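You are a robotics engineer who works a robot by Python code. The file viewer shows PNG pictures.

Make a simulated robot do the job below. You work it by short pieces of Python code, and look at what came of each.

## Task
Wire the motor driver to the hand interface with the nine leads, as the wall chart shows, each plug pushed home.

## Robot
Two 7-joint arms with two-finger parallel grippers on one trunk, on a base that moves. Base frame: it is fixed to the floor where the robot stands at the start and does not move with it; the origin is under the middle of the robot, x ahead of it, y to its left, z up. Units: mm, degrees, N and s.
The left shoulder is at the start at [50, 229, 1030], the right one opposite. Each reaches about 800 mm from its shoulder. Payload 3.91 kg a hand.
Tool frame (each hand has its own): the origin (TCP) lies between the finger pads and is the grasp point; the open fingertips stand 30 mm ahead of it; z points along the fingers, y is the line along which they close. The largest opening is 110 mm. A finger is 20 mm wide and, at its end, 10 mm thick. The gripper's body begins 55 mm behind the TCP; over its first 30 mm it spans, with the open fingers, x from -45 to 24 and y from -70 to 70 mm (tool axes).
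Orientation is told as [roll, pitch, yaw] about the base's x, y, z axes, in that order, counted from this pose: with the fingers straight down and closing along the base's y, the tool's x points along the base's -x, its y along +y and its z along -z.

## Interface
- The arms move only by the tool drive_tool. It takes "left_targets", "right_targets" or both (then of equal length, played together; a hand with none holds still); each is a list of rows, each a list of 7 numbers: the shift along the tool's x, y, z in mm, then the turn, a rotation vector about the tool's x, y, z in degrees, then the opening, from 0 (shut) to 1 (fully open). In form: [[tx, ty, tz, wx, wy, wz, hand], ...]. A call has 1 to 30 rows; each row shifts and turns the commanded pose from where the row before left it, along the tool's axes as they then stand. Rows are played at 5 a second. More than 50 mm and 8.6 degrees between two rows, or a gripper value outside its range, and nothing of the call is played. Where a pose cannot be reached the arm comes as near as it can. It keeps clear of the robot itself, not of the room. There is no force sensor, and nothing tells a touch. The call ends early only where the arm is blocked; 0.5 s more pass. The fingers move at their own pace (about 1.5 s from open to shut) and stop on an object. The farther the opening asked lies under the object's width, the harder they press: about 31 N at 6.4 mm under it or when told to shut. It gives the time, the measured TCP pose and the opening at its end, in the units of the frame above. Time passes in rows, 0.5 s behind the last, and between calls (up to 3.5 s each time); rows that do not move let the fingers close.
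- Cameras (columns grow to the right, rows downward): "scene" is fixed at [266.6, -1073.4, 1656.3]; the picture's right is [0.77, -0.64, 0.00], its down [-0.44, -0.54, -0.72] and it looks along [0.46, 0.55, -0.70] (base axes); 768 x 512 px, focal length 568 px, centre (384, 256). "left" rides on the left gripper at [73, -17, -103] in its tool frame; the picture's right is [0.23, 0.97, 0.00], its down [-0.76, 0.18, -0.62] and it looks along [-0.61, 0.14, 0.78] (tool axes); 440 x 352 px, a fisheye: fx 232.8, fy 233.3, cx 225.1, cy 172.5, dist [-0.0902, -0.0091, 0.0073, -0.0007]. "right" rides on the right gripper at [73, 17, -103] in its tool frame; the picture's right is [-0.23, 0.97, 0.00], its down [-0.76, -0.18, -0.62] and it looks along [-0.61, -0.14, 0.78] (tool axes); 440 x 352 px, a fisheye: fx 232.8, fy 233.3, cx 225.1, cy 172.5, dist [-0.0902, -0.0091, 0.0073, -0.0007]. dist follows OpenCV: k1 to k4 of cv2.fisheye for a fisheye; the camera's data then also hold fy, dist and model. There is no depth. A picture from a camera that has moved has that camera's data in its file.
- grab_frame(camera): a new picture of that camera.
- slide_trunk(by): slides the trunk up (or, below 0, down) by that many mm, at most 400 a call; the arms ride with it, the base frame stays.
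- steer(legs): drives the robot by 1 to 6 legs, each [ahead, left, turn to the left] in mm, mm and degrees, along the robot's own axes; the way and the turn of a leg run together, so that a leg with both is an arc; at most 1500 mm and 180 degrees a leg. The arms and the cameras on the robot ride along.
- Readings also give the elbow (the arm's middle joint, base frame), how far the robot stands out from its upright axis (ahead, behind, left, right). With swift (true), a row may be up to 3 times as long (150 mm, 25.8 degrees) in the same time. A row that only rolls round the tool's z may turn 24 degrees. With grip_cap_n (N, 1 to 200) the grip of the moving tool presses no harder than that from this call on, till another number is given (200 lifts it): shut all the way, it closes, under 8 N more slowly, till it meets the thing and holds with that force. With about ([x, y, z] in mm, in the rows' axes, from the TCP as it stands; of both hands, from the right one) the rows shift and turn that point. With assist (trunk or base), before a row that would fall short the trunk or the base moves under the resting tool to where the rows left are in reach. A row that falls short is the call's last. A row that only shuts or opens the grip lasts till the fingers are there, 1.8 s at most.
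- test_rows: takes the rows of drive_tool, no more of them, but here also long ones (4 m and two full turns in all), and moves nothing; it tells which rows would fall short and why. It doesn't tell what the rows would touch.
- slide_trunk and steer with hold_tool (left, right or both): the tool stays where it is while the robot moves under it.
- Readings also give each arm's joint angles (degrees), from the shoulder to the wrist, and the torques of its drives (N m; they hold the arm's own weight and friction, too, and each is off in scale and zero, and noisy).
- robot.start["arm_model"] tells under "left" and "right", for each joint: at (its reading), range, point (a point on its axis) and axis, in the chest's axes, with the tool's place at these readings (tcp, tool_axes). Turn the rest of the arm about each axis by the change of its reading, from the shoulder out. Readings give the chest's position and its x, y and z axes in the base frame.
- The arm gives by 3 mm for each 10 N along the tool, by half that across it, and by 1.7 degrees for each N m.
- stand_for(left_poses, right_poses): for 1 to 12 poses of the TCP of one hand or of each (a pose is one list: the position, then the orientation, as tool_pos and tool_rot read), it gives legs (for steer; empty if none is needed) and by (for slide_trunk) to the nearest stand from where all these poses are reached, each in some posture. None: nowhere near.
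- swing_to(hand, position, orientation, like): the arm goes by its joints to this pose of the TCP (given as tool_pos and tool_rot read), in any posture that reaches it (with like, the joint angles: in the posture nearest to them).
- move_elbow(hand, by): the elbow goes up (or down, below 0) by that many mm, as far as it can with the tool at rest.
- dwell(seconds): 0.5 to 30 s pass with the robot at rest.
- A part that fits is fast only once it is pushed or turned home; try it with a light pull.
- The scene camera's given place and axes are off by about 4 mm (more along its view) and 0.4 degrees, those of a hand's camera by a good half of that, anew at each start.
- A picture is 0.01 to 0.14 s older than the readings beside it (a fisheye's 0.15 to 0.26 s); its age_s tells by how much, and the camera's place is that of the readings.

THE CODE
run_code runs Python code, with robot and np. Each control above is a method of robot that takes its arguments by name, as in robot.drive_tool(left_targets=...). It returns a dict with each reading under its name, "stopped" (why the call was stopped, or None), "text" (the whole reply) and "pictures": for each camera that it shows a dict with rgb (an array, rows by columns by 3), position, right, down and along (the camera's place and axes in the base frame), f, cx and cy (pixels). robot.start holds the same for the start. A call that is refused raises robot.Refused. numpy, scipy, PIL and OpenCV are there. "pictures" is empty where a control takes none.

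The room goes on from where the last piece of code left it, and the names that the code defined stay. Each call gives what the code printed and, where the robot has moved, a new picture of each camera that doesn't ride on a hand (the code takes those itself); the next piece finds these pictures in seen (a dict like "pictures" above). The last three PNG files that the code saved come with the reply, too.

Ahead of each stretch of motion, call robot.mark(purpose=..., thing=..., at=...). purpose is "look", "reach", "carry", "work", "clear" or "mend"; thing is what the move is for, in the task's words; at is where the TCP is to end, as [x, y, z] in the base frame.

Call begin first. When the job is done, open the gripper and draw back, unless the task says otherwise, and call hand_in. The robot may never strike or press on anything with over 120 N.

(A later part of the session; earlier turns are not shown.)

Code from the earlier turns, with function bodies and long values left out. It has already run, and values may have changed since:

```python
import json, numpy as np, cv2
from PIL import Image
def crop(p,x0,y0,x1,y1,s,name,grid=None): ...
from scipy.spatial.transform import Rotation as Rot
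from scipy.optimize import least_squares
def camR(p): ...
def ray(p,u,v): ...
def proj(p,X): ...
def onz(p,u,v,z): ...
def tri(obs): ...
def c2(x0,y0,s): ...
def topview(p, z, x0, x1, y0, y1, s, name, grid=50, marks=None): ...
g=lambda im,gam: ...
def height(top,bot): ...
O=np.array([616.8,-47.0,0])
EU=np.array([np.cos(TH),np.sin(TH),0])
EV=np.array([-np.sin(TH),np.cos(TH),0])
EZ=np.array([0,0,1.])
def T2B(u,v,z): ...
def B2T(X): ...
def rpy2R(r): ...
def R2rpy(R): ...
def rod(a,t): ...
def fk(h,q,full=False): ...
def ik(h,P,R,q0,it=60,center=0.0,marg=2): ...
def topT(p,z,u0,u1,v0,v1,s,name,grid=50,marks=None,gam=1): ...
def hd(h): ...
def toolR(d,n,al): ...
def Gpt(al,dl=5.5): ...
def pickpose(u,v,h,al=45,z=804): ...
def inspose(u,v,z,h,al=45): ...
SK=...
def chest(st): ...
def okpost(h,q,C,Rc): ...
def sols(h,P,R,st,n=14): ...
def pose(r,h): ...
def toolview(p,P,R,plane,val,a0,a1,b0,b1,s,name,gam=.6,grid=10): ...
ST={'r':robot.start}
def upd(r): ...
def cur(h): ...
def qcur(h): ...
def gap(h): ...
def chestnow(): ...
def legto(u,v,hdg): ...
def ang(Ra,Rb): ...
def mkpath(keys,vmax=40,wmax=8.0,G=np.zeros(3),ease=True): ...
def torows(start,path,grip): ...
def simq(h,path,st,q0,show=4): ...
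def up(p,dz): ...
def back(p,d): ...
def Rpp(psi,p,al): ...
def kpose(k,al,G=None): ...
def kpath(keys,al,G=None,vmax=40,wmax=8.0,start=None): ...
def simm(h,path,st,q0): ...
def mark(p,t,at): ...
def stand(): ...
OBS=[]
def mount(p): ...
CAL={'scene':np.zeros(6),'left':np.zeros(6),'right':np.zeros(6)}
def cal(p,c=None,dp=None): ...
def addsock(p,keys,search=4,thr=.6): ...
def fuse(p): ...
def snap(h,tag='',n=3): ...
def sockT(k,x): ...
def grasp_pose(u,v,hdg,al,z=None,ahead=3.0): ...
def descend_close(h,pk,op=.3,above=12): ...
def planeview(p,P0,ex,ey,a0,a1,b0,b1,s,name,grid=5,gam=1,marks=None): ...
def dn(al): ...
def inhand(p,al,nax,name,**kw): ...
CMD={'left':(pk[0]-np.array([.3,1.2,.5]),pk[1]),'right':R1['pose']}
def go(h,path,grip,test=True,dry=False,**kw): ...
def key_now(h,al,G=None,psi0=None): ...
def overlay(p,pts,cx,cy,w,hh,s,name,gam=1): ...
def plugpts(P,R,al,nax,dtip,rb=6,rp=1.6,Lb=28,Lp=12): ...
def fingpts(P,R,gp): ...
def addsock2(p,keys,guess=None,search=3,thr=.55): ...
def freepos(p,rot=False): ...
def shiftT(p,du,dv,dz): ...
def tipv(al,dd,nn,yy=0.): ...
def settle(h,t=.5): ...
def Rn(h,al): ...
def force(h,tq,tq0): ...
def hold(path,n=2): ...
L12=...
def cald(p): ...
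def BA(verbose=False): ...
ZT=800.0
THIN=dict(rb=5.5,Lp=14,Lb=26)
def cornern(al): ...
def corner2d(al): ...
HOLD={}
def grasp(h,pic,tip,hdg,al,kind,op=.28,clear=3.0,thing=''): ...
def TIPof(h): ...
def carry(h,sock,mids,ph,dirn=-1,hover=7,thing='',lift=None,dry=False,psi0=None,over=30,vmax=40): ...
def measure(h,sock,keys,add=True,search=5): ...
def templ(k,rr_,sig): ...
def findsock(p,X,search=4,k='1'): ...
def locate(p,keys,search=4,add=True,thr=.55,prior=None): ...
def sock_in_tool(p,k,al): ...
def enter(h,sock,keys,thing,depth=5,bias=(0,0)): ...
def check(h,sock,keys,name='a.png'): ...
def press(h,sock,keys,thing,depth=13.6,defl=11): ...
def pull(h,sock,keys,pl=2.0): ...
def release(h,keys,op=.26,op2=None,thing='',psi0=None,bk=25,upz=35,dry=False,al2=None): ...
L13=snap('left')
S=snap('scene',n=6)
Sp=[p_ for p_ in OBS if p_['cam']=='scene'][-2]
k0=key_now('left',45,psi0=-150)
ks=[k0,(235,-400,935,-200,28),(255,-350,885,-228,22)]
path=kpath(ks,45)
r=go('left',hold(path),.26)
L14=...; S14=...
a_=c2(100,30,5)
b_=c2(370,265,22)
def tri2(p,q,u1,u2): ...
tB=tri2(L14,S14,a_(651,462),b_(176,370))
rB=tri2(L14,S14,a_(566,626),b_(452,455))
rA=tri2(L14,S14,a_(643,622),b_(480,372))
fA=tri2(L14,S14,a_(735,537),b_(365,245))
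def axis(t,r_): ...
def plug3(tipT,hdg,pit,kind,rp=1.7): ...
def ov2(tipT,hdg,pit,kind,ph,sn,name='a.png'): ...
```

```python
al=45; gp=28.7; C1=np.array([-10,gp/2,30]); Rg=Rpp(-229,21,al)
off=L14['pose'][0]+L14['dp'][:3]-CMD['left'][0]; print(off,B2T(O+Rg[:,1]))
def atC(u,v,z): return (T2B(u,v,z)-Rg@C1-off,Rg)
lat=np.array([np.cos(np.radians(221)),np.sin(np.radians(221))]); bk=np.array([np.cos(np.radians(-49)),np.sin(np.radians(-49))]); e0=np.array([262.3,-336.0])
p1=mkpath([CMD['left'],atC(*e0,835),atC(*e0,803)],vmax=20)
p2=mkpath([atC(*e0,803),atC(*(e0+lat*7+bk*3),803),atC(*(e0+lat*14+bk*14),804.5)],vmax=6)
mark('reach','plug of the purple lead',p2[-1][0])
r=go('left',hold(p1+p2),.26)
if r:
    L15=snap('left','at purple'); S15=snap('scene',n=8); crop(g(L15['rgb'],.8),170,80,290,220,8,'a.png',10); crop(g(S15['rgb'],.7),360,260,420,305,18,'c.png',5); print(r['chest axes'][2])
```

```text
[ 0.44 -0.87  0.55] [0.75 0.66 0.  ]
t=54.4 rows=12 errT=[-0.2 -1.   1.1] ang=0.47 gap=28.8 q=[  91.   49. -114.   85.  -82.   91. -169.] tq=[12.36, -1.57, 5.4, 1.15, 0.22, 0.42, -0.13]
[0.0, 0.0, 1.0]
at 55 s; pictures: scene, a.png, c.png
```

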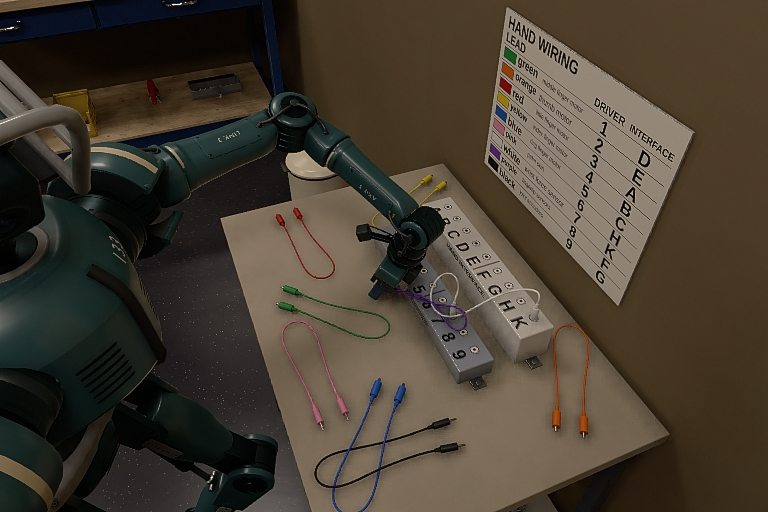

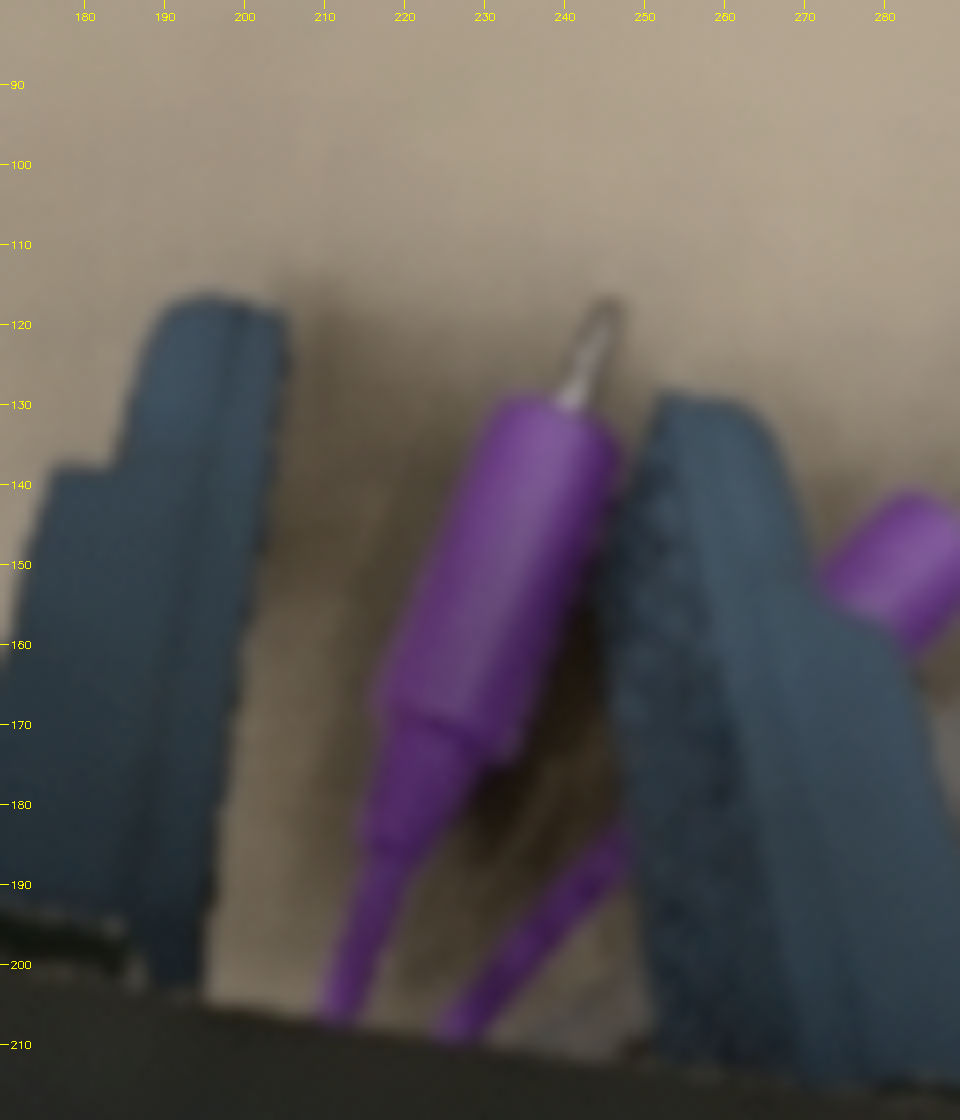

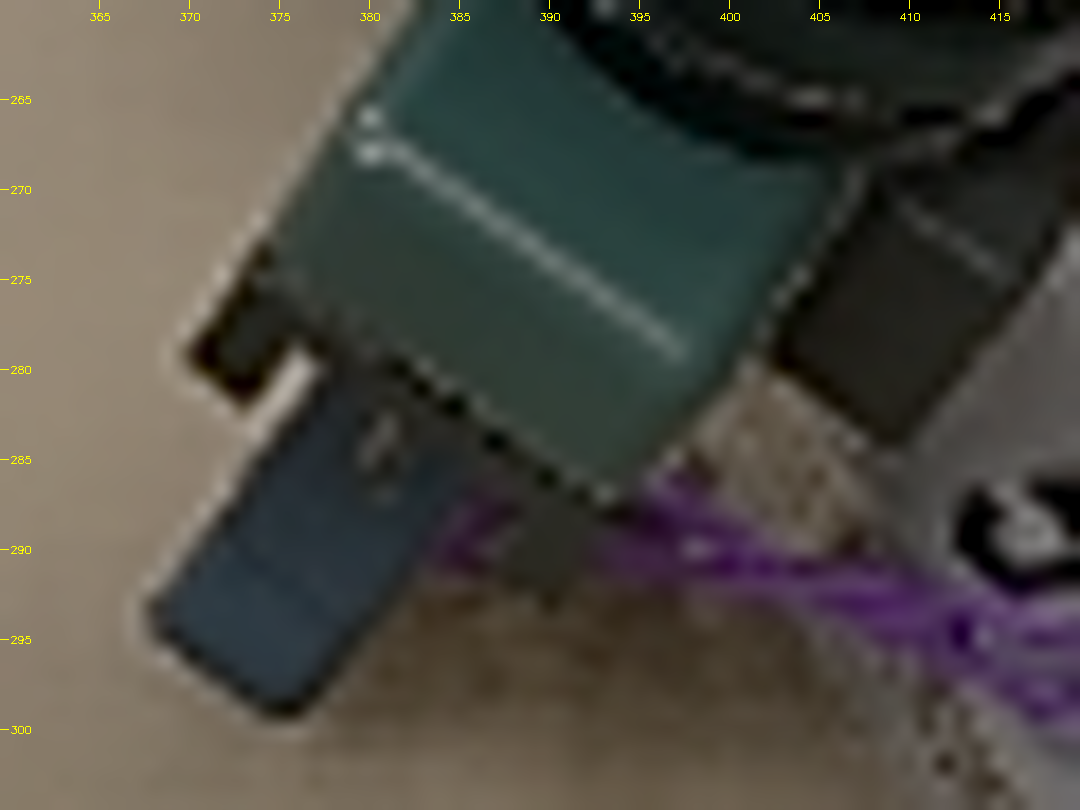

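```python
from scipy.special import ndtr
def rays(p,uv):
    x=(uv[:,0]-p['cx'])/p['f']; y=(uv[:,1]-p['cy'])/p.get('fy',p['f'])
    if p.get('model')=='fisheye':
        td=np.hypot(x,y)+1e-12; k=p['dist']; t=td.copy()
        for i in range(8):
            t2=t*t; t-=(t*(1+k[0]*t2+k[1]*t2**2+k[2]*t2**3+k[3]*t2**4)-td)/(1+3*k[0]*t2+5*k[1]*t2**2+7*k[2]*t2**3+9*k[3]*t2**4)
        D=np.stack([x/td*np.sin(t),y/td*np.sin(t),np.cos(t)],1)
    else: D=np.stack([x,y,np.ones_like(x)],1); D/=np.linalg.norm(D,axis=1,keepdims=True)
    return D@camR(p).T
def sil(p,uv,F,dv,dims):
    """signed pixel distance to the outline of barrel+relief+cable stub. F: centre of barrel front, dv: pin direction"""
    rb,Lb,r1,r2,Lr=dims; e1=np.cross(dv,EZ if abs(dv[2])<.9 else EU); e1/=np.linalg.norm(e1); e2=np.cross(dv,e1); t=np.linspace(0,2*np.pi,40,endpoint=False); c=np.cos(t)[:,None]*e1+np.sin(t)[:,None]*e2
    out=None
    for (a,ra),(b,rb_) in (((0,rb),(Lb,rb)),((Lb,r1),(Lb+Lr,r2))):
        q=proj(p,np.vstack([F-dv*a+c*ra,F-dv*b+c*rb_]))
        from scipy.spatial import ConvexHull
        eq=ConvexHull(q).equations; sd=(uv@eq[:,:2].T+eq[:,2]).max(1); out=sd if out is None else np.minimum(out,sd)
    return out
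def alpha_of(im,col):
    im=im.astype(float)+6; s=im.sum(2); r_,g_,b_=[im[...,i]/s for i in range(3)]
    return dict(purple=(r_+b_)/2-g_,pink=(r_+b_)/2-g_,red=r_-g_,orange=r_-b_,yellow=(r_+g_)/2-b_,green=g_-(r_+b_)/2,blue=b_-r_)[col]
def dirv(hdg,pit): return Rpp(hdg,pit,45)@dn(45)[0]
def fitplug(pics,col,x0,dims,zcon=None,fitdims=False,prior=None,name='a.png'):
    """x0: barrel front centre (u,v,z), heading, pitch"""
    data=[]
    for p in pics:
        q=cald(p); F=T2B(*x0[:3]); dv=dirv(*x0[3:5]); c=proj(q,F-dv*18).astype(int); w=45 if p['cam']!='scene' else 18
        X,Y=np.meshgrid(np.arange(max(c[0]-w,0),min(c[0]+w,p['rgb'].shape[1])),np.arange(max(c[1]-w,0),min(c[1]+w,p['rgb'].shape[0]))); uv=np.stack([X.ravel(),Y.ravel()],1).astype(float)
        data.append([q,uv,p['rgb'][Y,X].reshape(-1,3).astype(float),alpha_of(p['rgb'],col)[Y,X].ravel(),p])
    x=np.r_[x0,dims]
    for it in range(3):
        sel=[]
        for q,uv,rgb,A,p in data:
            sd=sil(q,uv,T2B(*x[:3]),dirv(*x[3:5]),x[5:]); m=np.abs(sd)<4; fg=np.median(A[sd<-1.5]); bg=np.median(A[(sd>2.5)&(sd<6)])
            sel.append((q,uv[m],np.clip((A[m]-bg)/(fg-bg),-.1,1.1),1.2 if p['cam']!='scene' else .8))
        def f(y):
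            r=[(ndtr(-sil(q,uv,T2B(*y[:3]),dirv(*y[3:5]),y[5:])/s_)-a)/.35 for q,uv,a,s_ in sel]
            r.append((y[5:]-dims)/(np.array([1,2,1,1,2]) if fitdims else np.array([.15,.1,.3,.3,.3])))
            if zcon: r.append(zcon(y))
            if prior: r.append(prior(y))
            return np.concatenate(r)
        s=least_squares(f,x,loss='soft_l1',diff_step=None,x_scale=1.0,jac='3-point'); x=s.x
    sd=np.sqrt(np.diag(np.linalg.inv(s.jac.T@s.jac))); print('fit',x,'+-',sd[:5])
    ims=[]
    for q,uv,rgb,A,p in data:
        q2=dict(q); q2['cam']='none'; F=T2B(*x[:3]); dv=dirv(*x[3:5]); pts=plug3(B2T(F+dv*14),x[3],x[4],dict(rb=x[5],Lb=x[6],Lp=14)); w=84 if p['cam']!='scene' else 36
        ims.append(overlay(q2,[(pts,(0,255,0))],*proj(q,F-dv*12),w,w,756//w,None,.8))
    Image.fromarray(np.hstack([i[:756,:756] for i in ims if i.shape[0]==756] or ims[:1])).save(name); return x
flat=lambda y:np.array([(y[2]-ZT-y[5])/.2,y[4]/.5])
DTHIN=np.array([5.5,26,3.8,2.8,10.])
locate(L13,'9',2,add=False,prior=.5)
x=fitplug([L12],'pink',[91,-586,805.5,-90,0],DTHIN,flat,True,name='b.png')
x=fitplug([L13],'blue',[200,-586,807,48,0],np.array([7,26,4.5,3,10.]),flat,True,name='c.png')
locate(L15,'12',3,add=False,prior=.6)
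tipon=lambda y:np.array([(y[2]-12.3*np.sin(np.radians(y[4]))-801.7)/.3])
x=fitplug([L15],'purple',[247,-352,806.5,122,20],DTHIN,tipon)
```

```text
9:0.97 dpT [ 0.77 -0.38  0.68] maxres px 0.1
fit [  92.18 -594.92  806.16  -89.4     0.01    6.15   28.2     3.82    1.73   31.96] +- [0.23 0.43 0.23 0.41 0.5 ]
fit [ 198.77 -587.43  806.54   47.94   -0.09    6.54   26.94    4.2     0.78   21.22] +- [0.24 0.24 0.23 0.43 0.51]
1:0.92 2:0.92 dpT [ 1.11 -0.36  0.32] maxres px 0.1
fit [ 249.12 -352.23  808.26  114.99   31.17    6.22   26.08    5.11    1.45   17.48] +- [0.12 0.38 0.96 1.26 4.76]
at 55 s; pictures: b.png, c.png, a.png
```

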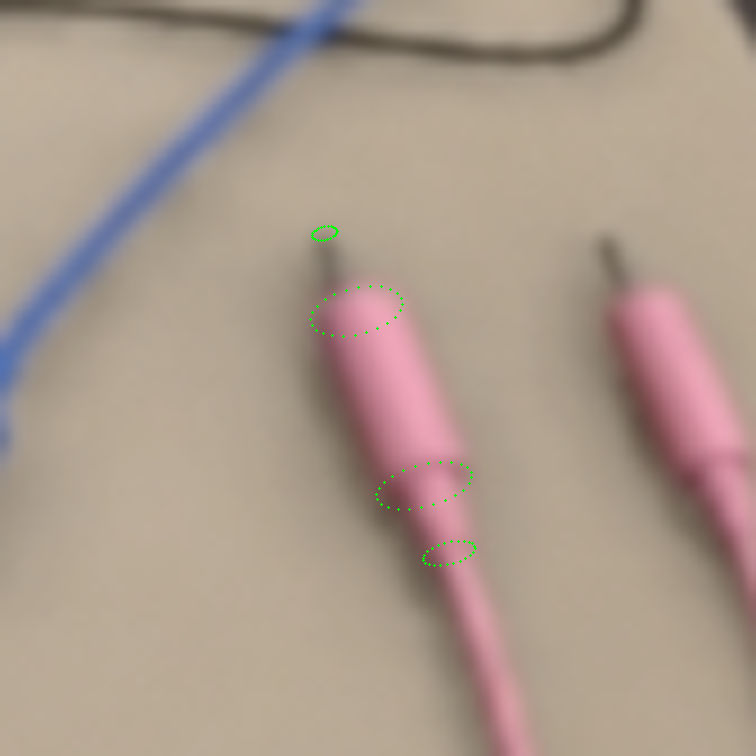

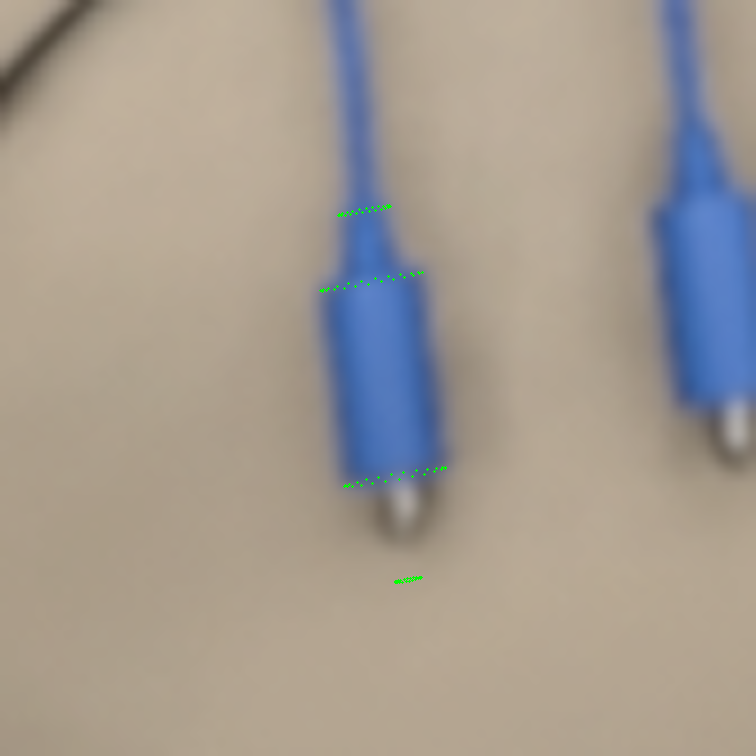

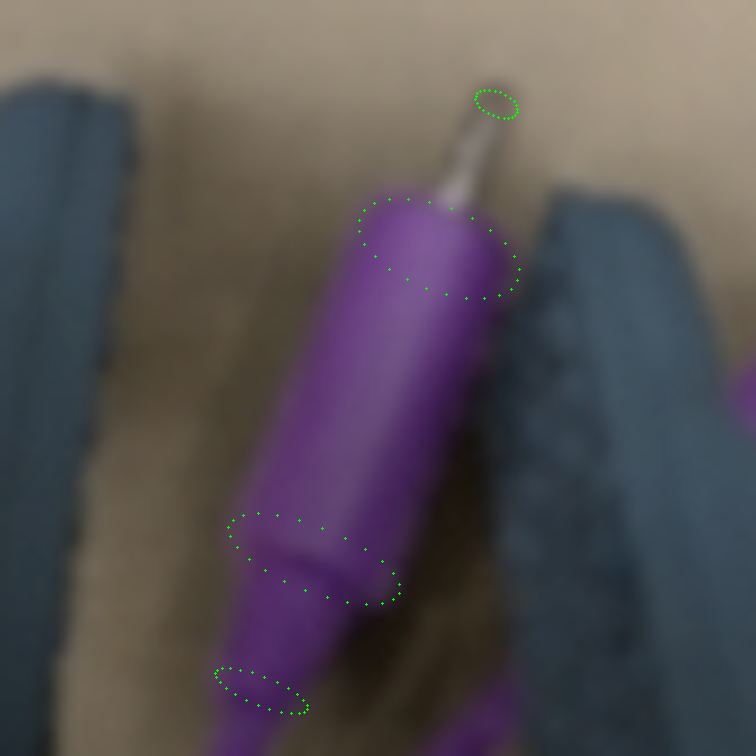

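```python
a_=c2(170,80,8); q=cald(L15)
tipT=B2T(onz(q,*a_(610,297),801.9)); o,dr=ray(q,*a_(447,737))
for pit in (15,21,27):
    X=B2T(o+dr*(801.9+39.5*np.sin(np.radians(pit))-o[2])/dr[2]); print(pit,axis(tipT,X))
X=B2T(o+dr*(801.9+39.5*np.sin(np.radians(21))-o[2])/dr[2]); Dv=(tipT-X)/np.linalg.norm(tipT-X); cen=tipT-Dv*27; print(tipT,cen)
Rg=CMD['left'][1]; Pt=T2B(*cen)-Rg@tipv(45,45.8-27,22.0); off=L15['pose'][0]+L15['dp'][:3]-CMD['left'][0]
pk=(Pt-off,Rg); print('move',B2T(O+pk[0]-CMD['left'][0]),'corner z',(Pt+Rg@np.array([-10,0,30]))[2])
mid=((CMD['left'][0]+pk[0])/2,Rg)
r=go('left',[mid,pk,pk,pk,pk],[.24,.2,0,0,0])
L16=snap('left','grip purple'); S16=snap('scene',n=6); inhand(L16,45,22,'a.png',gam=.8)
HOLD['left']=dict(al=45,kind=THIN,d=45.8,n=22.,y=-.2)
```

```text
15 (np.float64(40.1), np.float64(120.3), np.float64(14.8))
21 (np.float64(40.5), np.float64(119.2), np.float64(20.4))
27 (np.float64(41.3), np.float64(118.0), np.float64(25.7))
[ 242.56 -340.44  801.9 ] [ 254.89 -362.53  811.33]
move [ 9.02 -1.26  1.74] corner z 807.1296417019436
t=56.4 rows=5 errT=[-0.3 -1.9  0.2] ang=0.22 gap=10.2 q=[  91.   48. -113.   82.  -82.   92. -171.] tq=[12.77, -1.42, 5.54, 1.14, 0.23, 0.46, -0.17]
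at 56 s; pictures: scene, a.png
```

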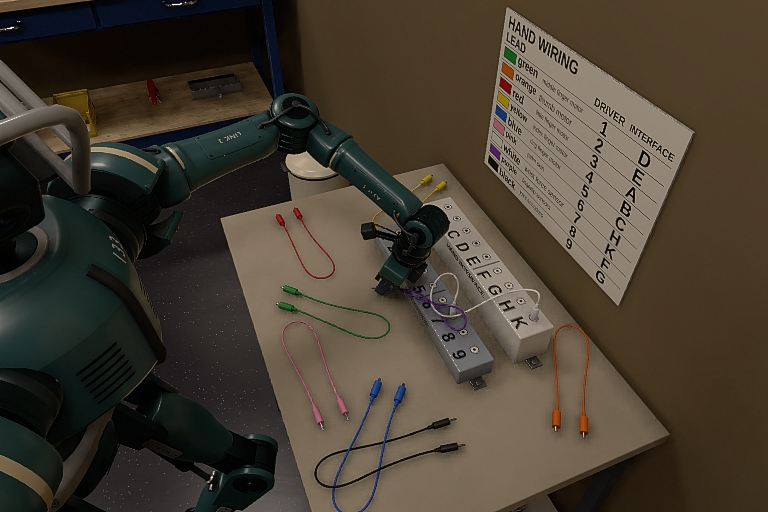

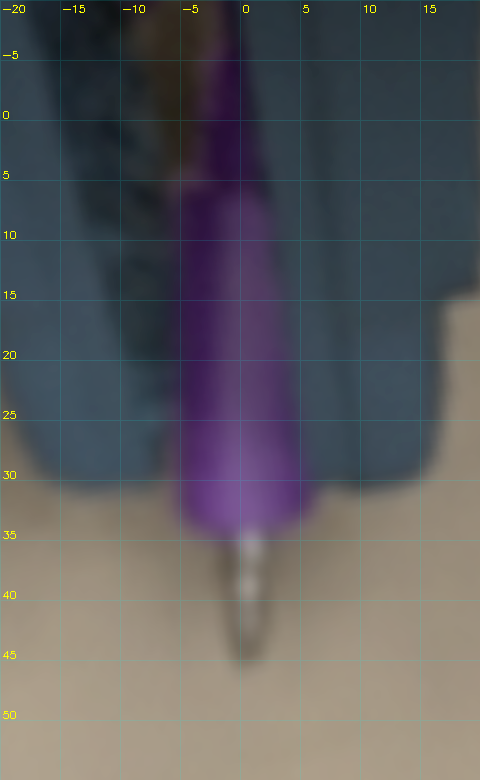

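```python
mids=[(255,-420,905,-215,60),(315,-530,920,-198,88)]
carry('left','8',mids,-15,hover=10,lift=(-3,0,35),psi0=-229,dry=True,over=45)
r=carry('left','8',mids,-15,hover=10,thing='plug of the purple lead',lift=(-3,0,35),psi0=-229,over=45,vmax=32)
if r: 
    p=measure('left','8','5689',add=False,search=2.4); S=snap('scene',n=6); crop(S,360,230,560,360,7,'c.png',20)
```

```text
{'m': 3, 'e': np.float64(0.0), 'ok': True, 'jump': 10, 'q': array([  85.,   46., -101.,  106., -144.,   68.,  -93.])}
test ok 13
t=59.8 rows=16 errT=[0.1 0.3 0.3] ang=0.45 gap=10.2 q=[  90.   44. -109.  106. -143.   65.  -89.] tq=[13.09, -1.55, 6.88, 0.9, -0.32, 0.07, -0.14]
5:0.85 6:0.90 8:0.88 9:0.91 dpT [-0.1  -0.16 -0.2 ] maxres px 0.24
tip-socket [-0.51 -0.19 10.09]
at 60 s; pictures: scene, a.png, b.png, c.png
```

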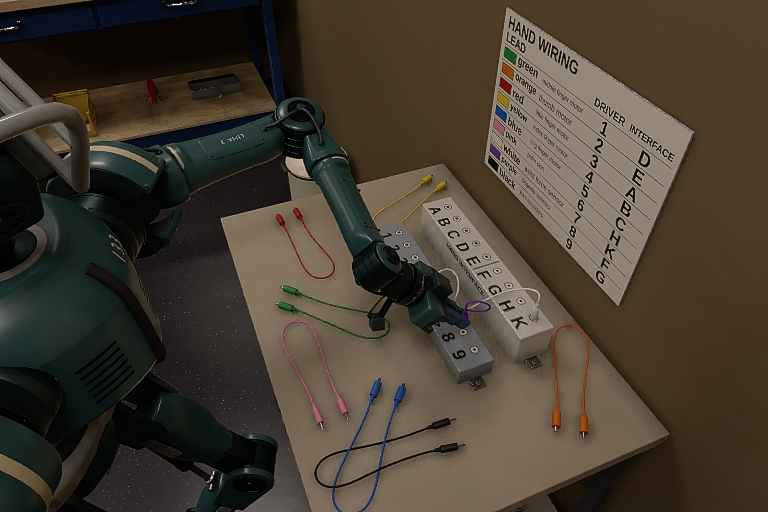

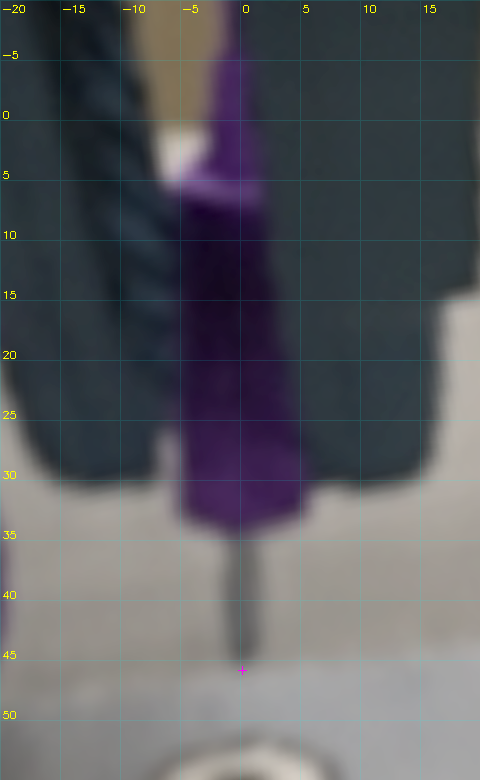

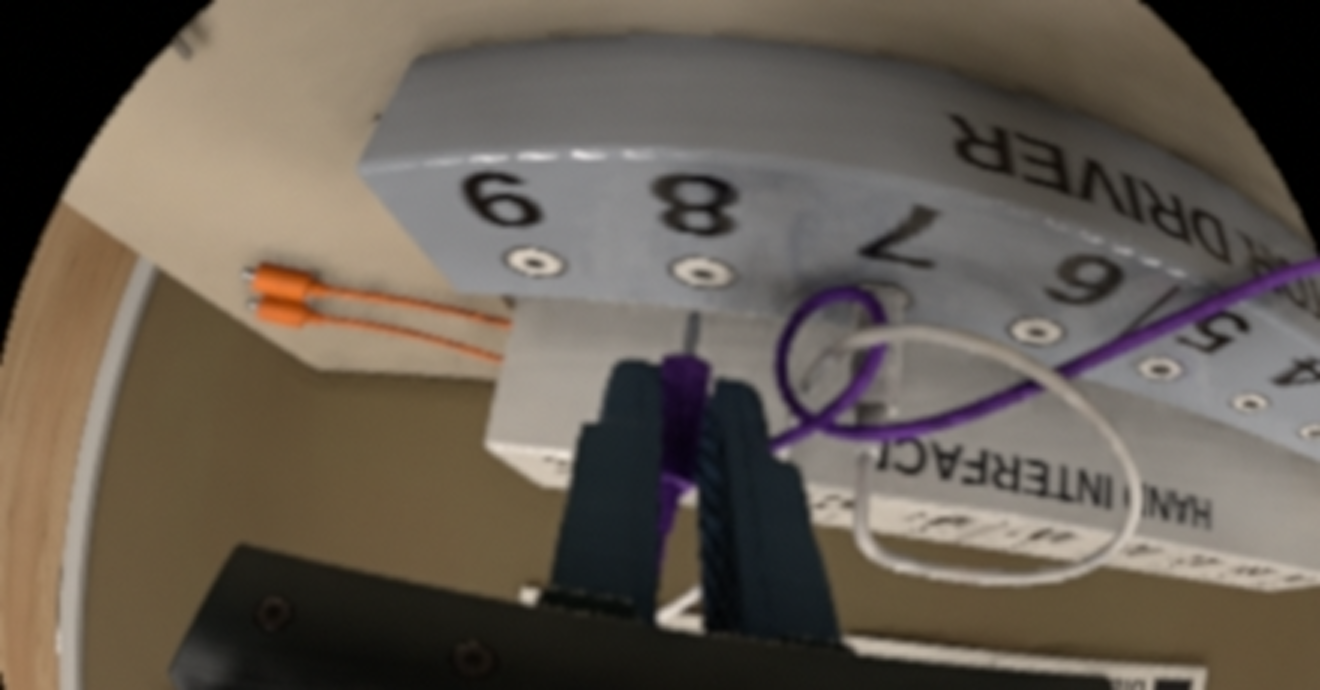

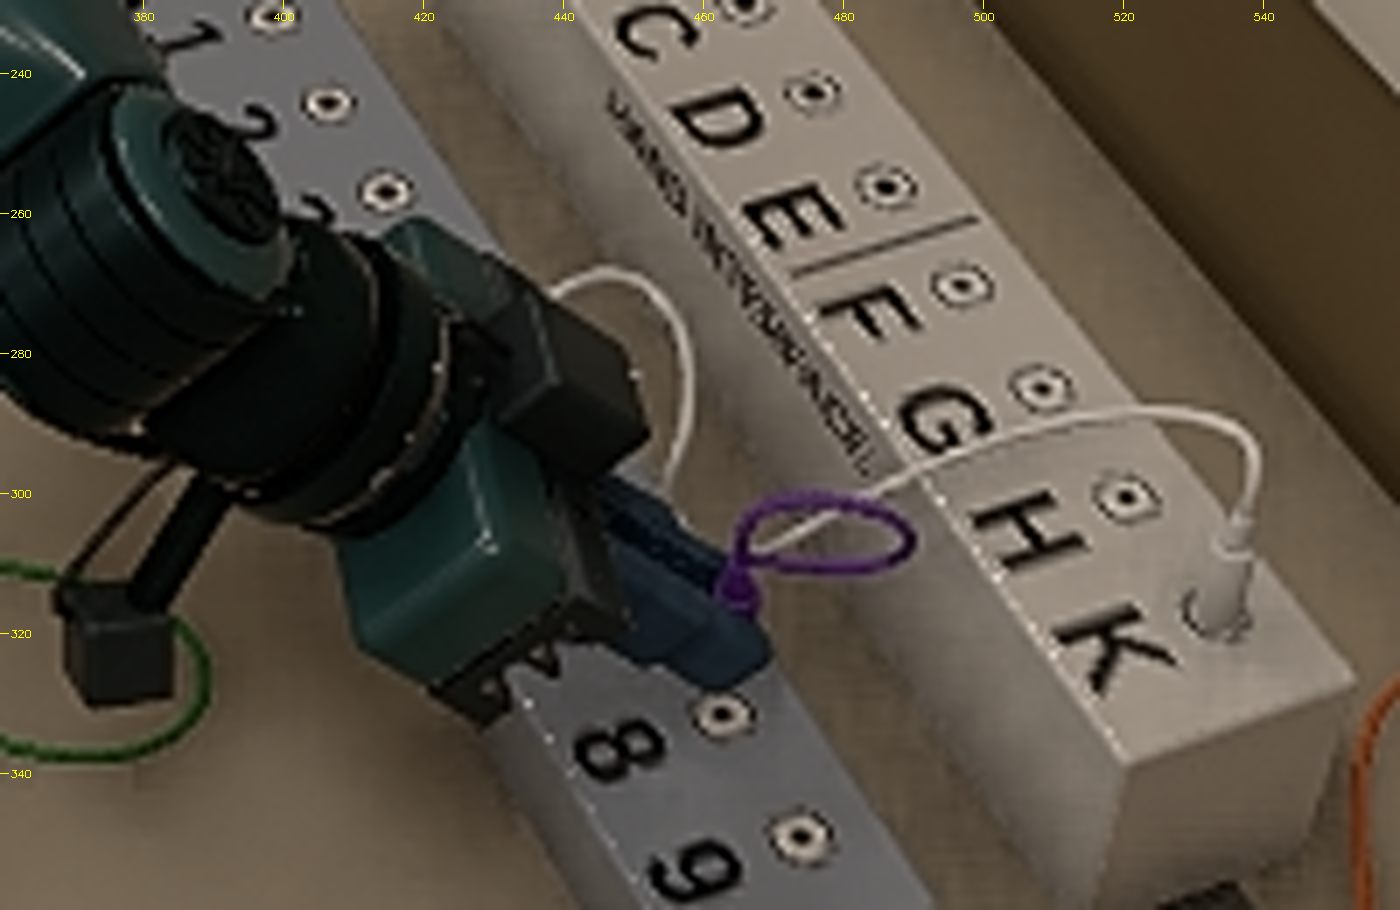

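```python
locate(L16,'12',2,add=False,prior=.6)
q=cald(L16); P,R=L16['pose']; P=P+L16['dp'][:3]
X=onz(q,*proj(q,P+R@tipv(45,45.6,22,-.4)),801.9); Xt=R.T@(X-P); print('tip d,n,y',Xt@dn(45)[0],Xt@dn(45)[1],Xt[1])
p=HOLD['left']['hov']; P,R=p['pose']; P=P+p['dp'][:3]
ims=[]
for tilt in (0,4):
    T=tipv(45,45.5,22.2); d2,n2=dn(45-tilt); ims.append(overlay(S,[(plugpts(P,R,45-tilt,T@n2,T@d2,rb=5.5,Lb=26,Lp=14),(0,255,0)),(fingpts(P,R,10.5),(255,255,0))],464,317,28,34,24,None,.55))
Image.fromarray(np.hstack(ims)).save('a.png')
```

```text
1:0.92 2:0.92 dpT [ 0.67 -0.06  0.71] maxres px 0.07
tip d,n,y 45.498407749886994 21.776967871903942 -0.4277843642074571
at 60 s; pictures: a.png
```

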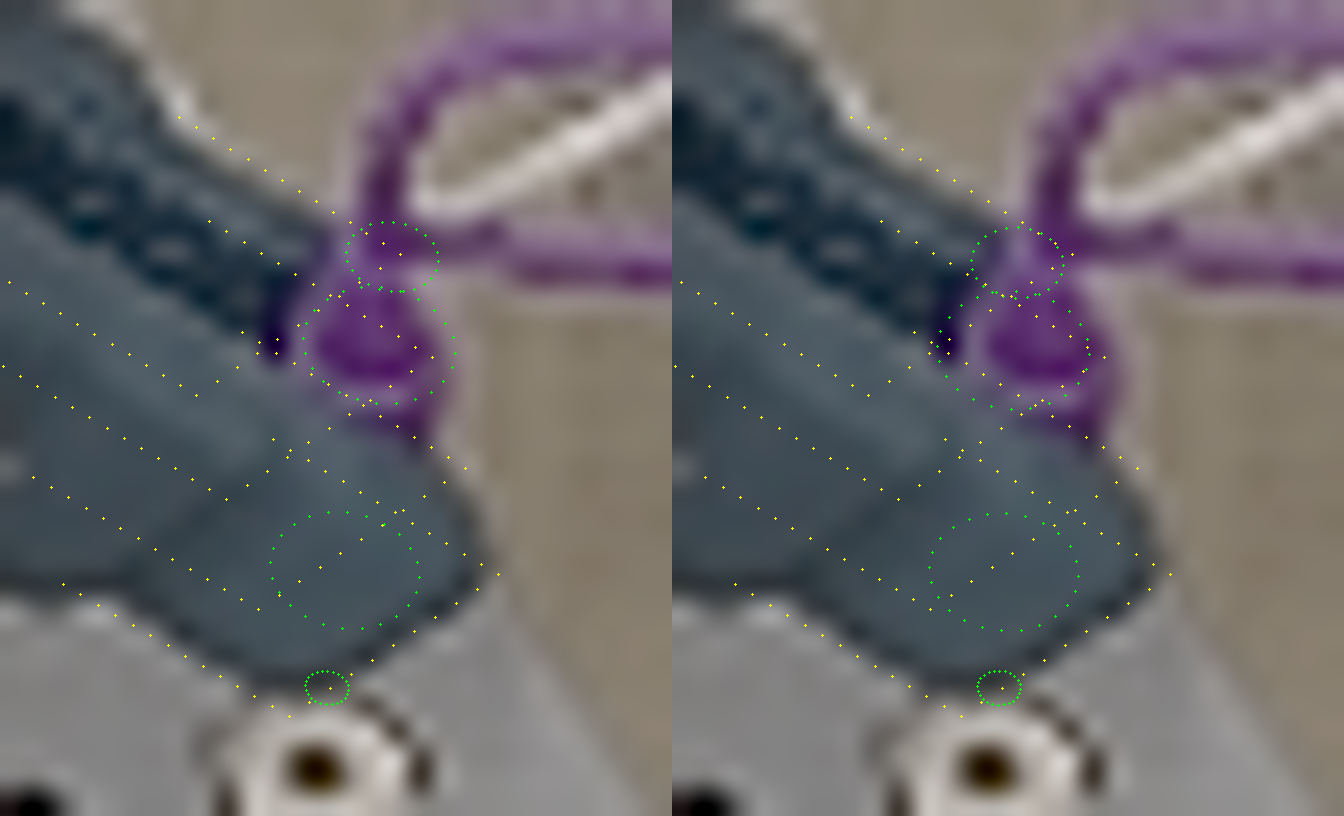

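```python
def enter(h,sock,keys,thing,depth=6,tilt=0,bias=(0,0)):
    H=HOLD[h]; p=H['hov']; P,R=p['pose']; T=TIPof(h); tip=B2T(P+p['dp'][:3]+R@T); e=np.array(SK[sock])-tip; e[:2]+=bias
    c0=CMD[h]; H['tq0']=ST['r'][h+'_joint torques']; H['ch0']=np.array(ST['r']['chest axes'][2][:2]); H['e0']=P+p['dp'][:3]-c0[0]
    if tilt:
        al2=H['al']-tilt; d2,n2=dn(al2); H.update(al=al2,d=T@d2,n=T@n2)
    D=R@dn(H['al'])[0]; ax=np.cross(D,-EZ); Q=Rot.from_rotvec(ax).as_matrix()
    R1_=Q@c0[1]; c1=(c0[0]+c0[1]@T-R1_@T,R1_)
    zs=[e[2]+3.0] if e[2]>-8 else [e[2]/2+1,e[2]+2.5]
    path=[shiftT(c1,e[0],e[1],z) for z in zs+[e[2]+.8,e[2]-depth/2+.4,e[2]-depth]]
    mark('work',thing,shiftT(c1,e[0],e[1],e[2]-H['kind']['Lp'])[0])
    r=go(h,hold(path),0,test=False); return check(h,sock,keys)
HOLD['left'].update(d=45.6,n=22.3,y=-.2)
p=enter('left','8','69','plug of the purple lead',tilt=2.5)
```

```text
t=61.3 rows=7 errT=[ 0.1 -2.2  6. ] ang=0.92 gap=10.2 q=[  89.   44. -109.  104. -142.   64.  -90.] tq=[8.85, -1.49, 3.45, 1.35, 0.52, -0.4, -0.13]
6:0.88 9:0.88 dpT [-0.47  0.13 -0.67] maxres px 0.02
tip-socket [ 0.44 -1.06 -0.15] deflT [-0.3 -0.7  5.5] F [-2.3  1.5  9.3] chest [-11.   6.] sock(d,n,y) [46.36 19.59  0.71]
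at 61 s; pictures: scene, a.png
```

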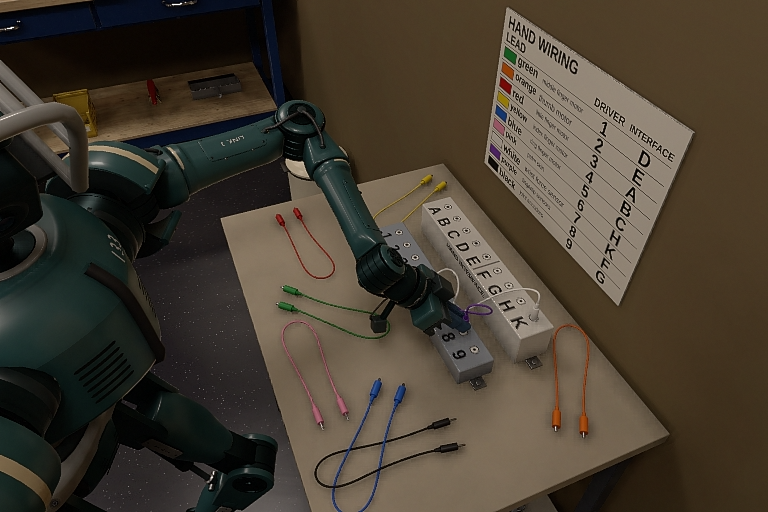

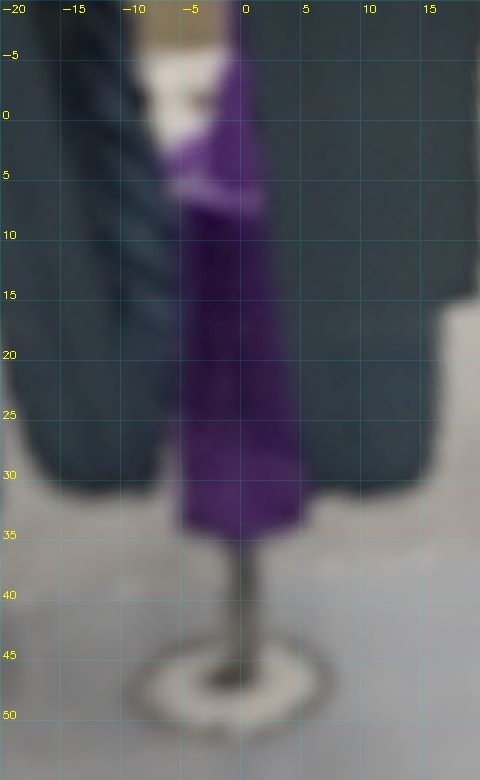

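```python
H=HOLD['left']; H['y']=-.3; c0=CMD['left']; e=H['e']
mark('work','plug of the purple lead',c0[0]-EZ*8)
path=[shiftT(c0,0,.3,4.5),shiftT(c0,-.4,1.15,5.8)]
r=go('left',hold(path),0,test=False); p=check('left','8','69')
```

```text
t=62.2 rows=4 errT=[-0.6 -1.8  0.1] ang=0.24 gap=10.2 q=[  90.   44. -109.  104. -141.   64.  -91.] tq=[13.6, -0.78, 6.52, 1.46, -0.29, -0.02, -0.16]
6:0.89 9:0.92 dpT [-1.03  0.47 -0.62] maxres px 0.12
tip-socket [-1.04  0.38 -0.87] deflT [-0.8 -0.3 -0.8] F [ 1.1  0.2 -0.6] chest [0. 0.] sock(d,n,y) [45.66 21.39 -0.4 ]
at 62 s; pictures: scene, a.png
```

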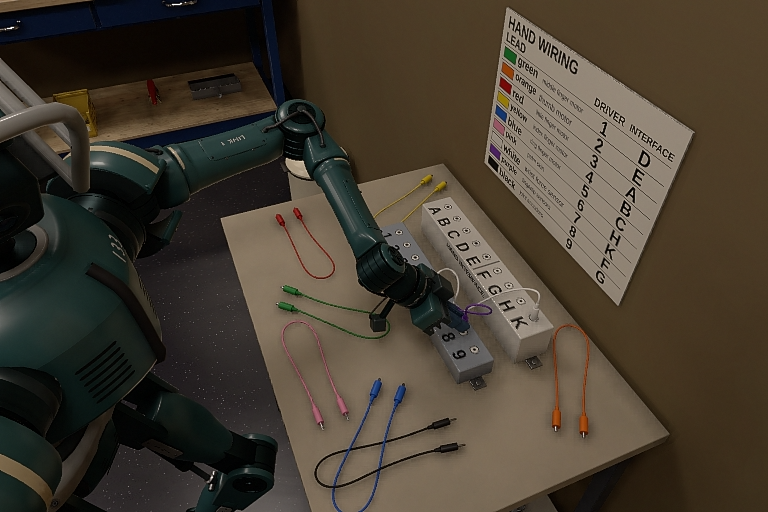

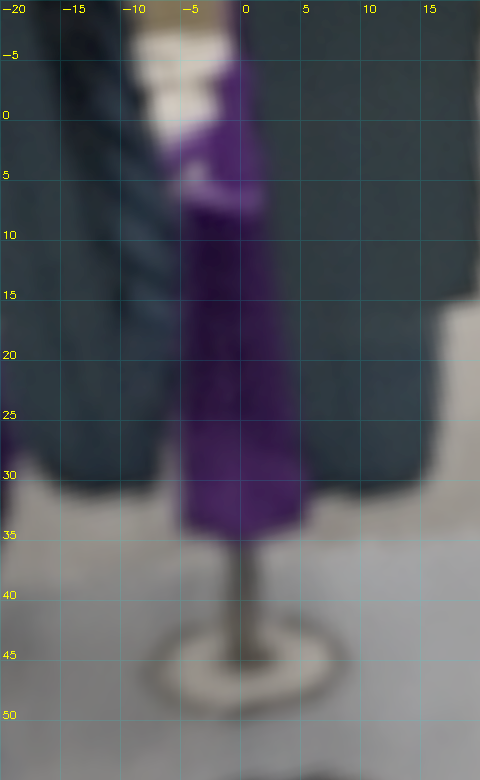

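```python
c0=CMD['left']; r=go('left',hold([shiftT(c0,.3,0,-3),shiftT(c0,.3,0,-6.5)],1),0,test=False); p=check('left','8','69')
if H['e'][2]<-3:
    p=press('left','8','69','plug of the purple lead',depth=14)
    if H['e'][2]<-13: p=pull('left','8','69')
```

```text
t=62.9 rows=3 errT=[-1.3  0.3  3. ] ang=0.33 gap=10.2 q=[  89.   44. -109.  104. -142.   63.  -90.] tq=[11.32, 0.83, 5.27, 0.58, -0.29, 0.04, -0.14]
6:0.84 9:0.87 dpT [-0.3  -0.69  2.15] maxres px 0.03
tip-socket [-1.27 -0.08 -2.61] deflT [-1.3 -0.7  4. ] F [-2.1 -0.8  3.9] chest [-7.  3.] sock(d,n,y) [43.92 21.51  0.09]
at 63 s; pictures: scene, a.png
```

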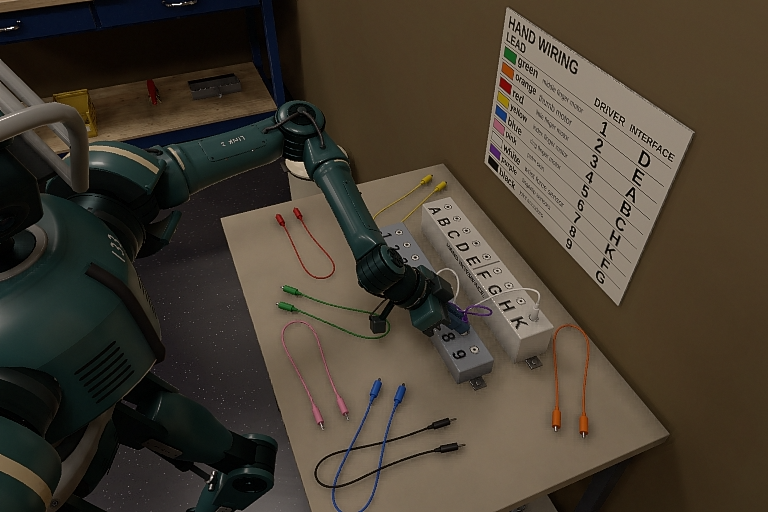

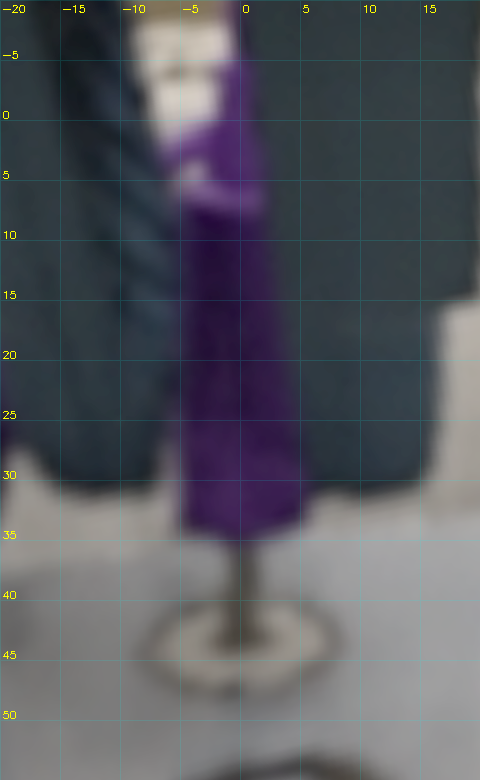

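```python
H['e'][2]-=2.3; H['defl'][2]-=2.3
p=press('left','8','69','plug of the purple lead',depth=14)
def pull(h,sock,keys,pl=2.0):
    H=HOLD[h]; c0=CMD[h]; dz=H['defl'][2]+pl; z0=H['e'][2]
    path=[(c0[0]+EZ*dz*f,c0[1]) for f in (.55,1)]
    r=go(h,hold(path,2),0,test=False); p=check(h,sock,keys,'b.png'); print('moved out by',(H['e'][2]-z0).round(2)); return p
if H['e'][2]<-13: p=pull('left','8','69'); crop(g(p['rgb'],.7),200,60,400,220,6,'c.png')
```

```text
t=64.2 rows=6 errT=[-0.1 -1.1 12.3] ang=1.31 gap=10.1 q=[  87.   44. -109.  104. -144.   63.  -89.] tq=[3.84, -1.28, -0.51, 0.38, 1.18, -0.59, -0.1]
6:0.79 9:0.84 dpT [-0.39  0.04 -0.47] maxres px 0.11
tip-socket [ -0.44  -0.31 -13.35] deflT [-0.8 -0.4 11.3] F [-7.5  1.4 21. ] chest [-24.  13.] sock(d,n,y) [33.19 20.97  0.  ]
t=65.1 rows=4 errT=[-0.4 -0.8 -1.3] ang=0.16 gap=10.1 q=[  88.   44. -109.  104. -142.   63.  -90.] tq=[13.57, -1.03, 7.43, 0.97, -0.45, 0.2, -0.16]
6:0.85 9:0.88 dpT [-0.72 -0.49  0.06] maxres px 0.02
tip-socket [ -0.78  -0.14 -13.3 ] deflT [-0.2 -0.5 -1.5] F [ 0.9 -0.5 -1.9] chest [ 2. -1.] sock(d,n,y) [33.23 21.06 -0.06]
moved out by 0.06
at 65 s; pictures: scene, a.png, b.png, c.png
```

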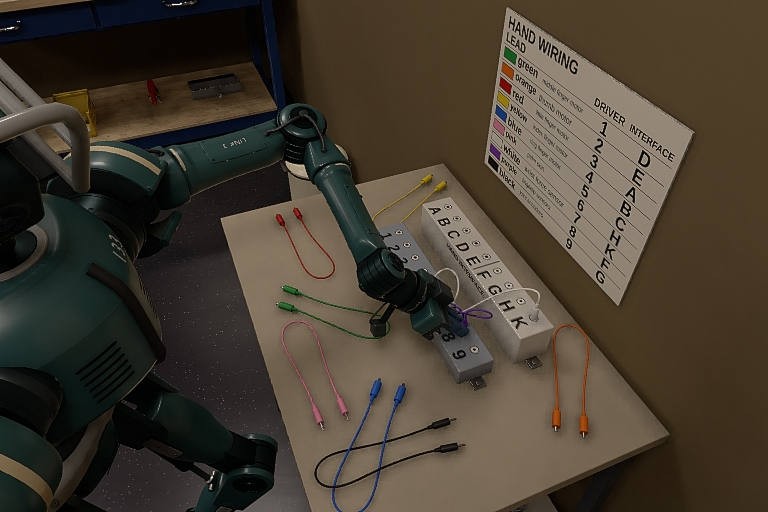

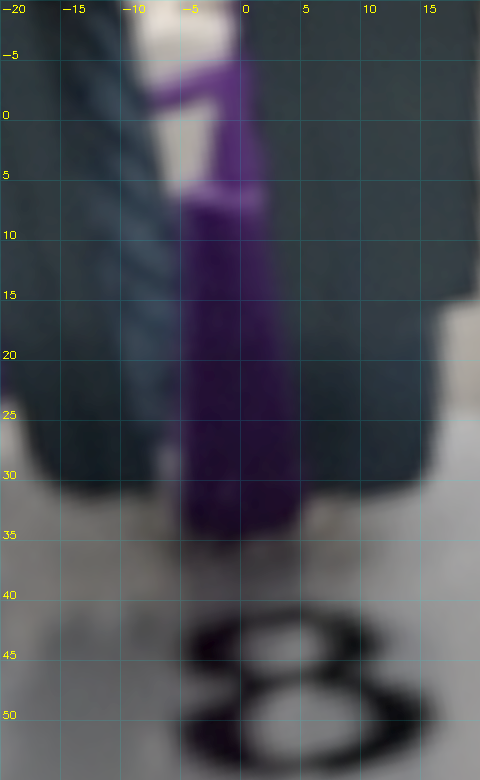

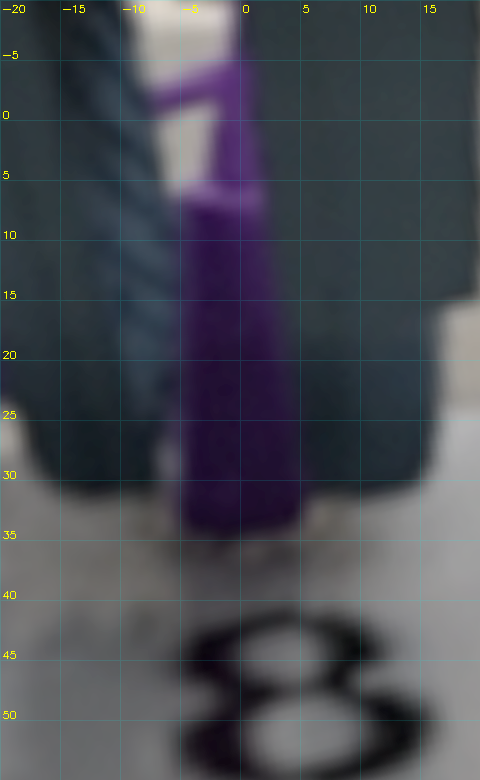

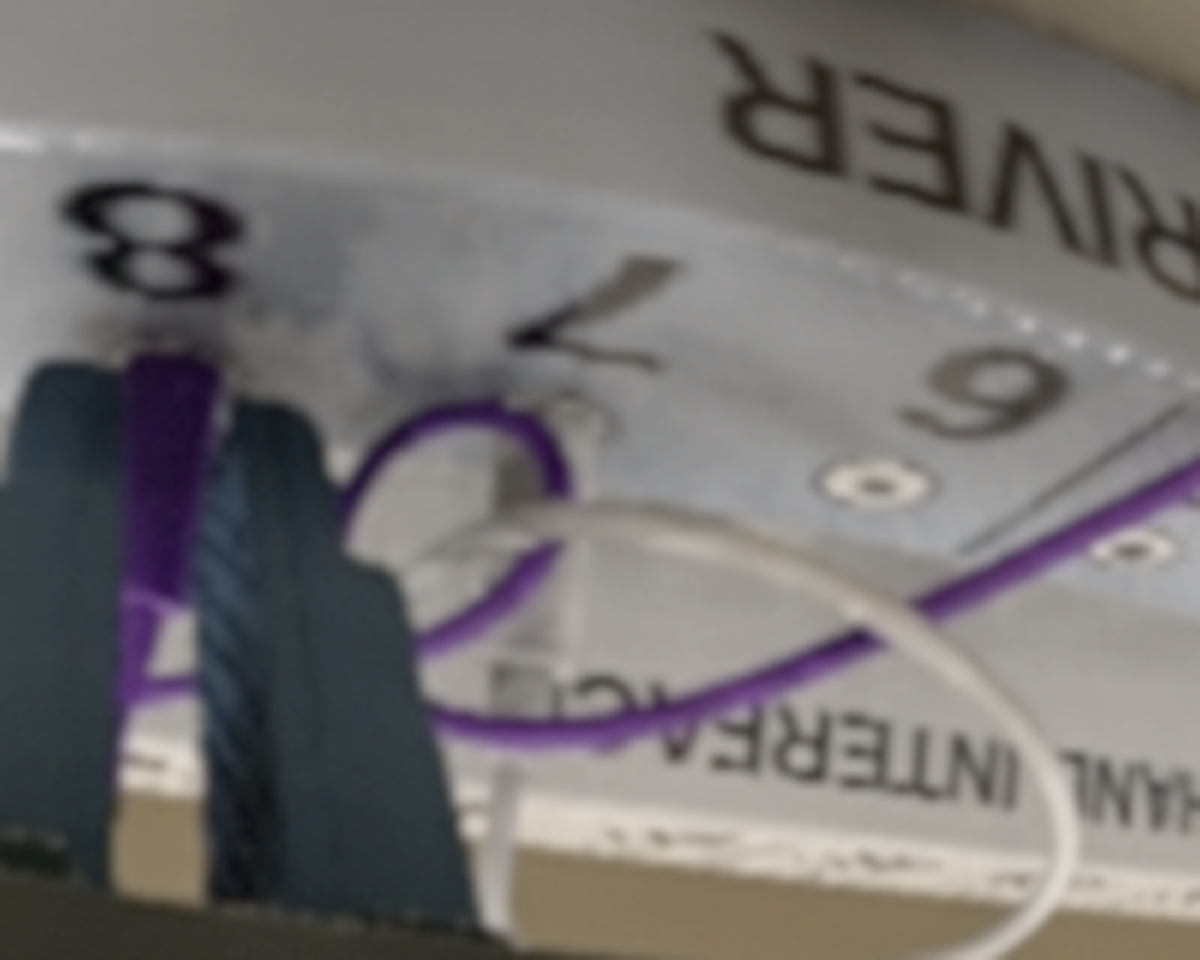

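```python
ks=[(255,-490,935,-205,70),(250,-370,900,-228,25)]
r=release('left',ks,psi0=-195,thing='plug of the purple lead',op=.22,op2=.24,bk=32,upz=32)
if r:
    L17=snap('left','pre purple2'); S17=snap('scene',n=8); crop(g(L17['rgb'],.8),100,30,400,230,4,'a.png',20); crop(g(S17['rgb'],.7),360,250,500,350,10,'c.png',10)
```

```text
t=68.7 rows=16 errT=[-1.7  1.  -0.4] ang=0.35 gap=26.0 q=[ 100.   52. -109.   90.  -79.  101. -167.] tq=[12.15, -2.91, 5.99, 0.37, 0.21, 0.37, -0.1]
at 69 s; pictures: scene, a.png, c.png
```

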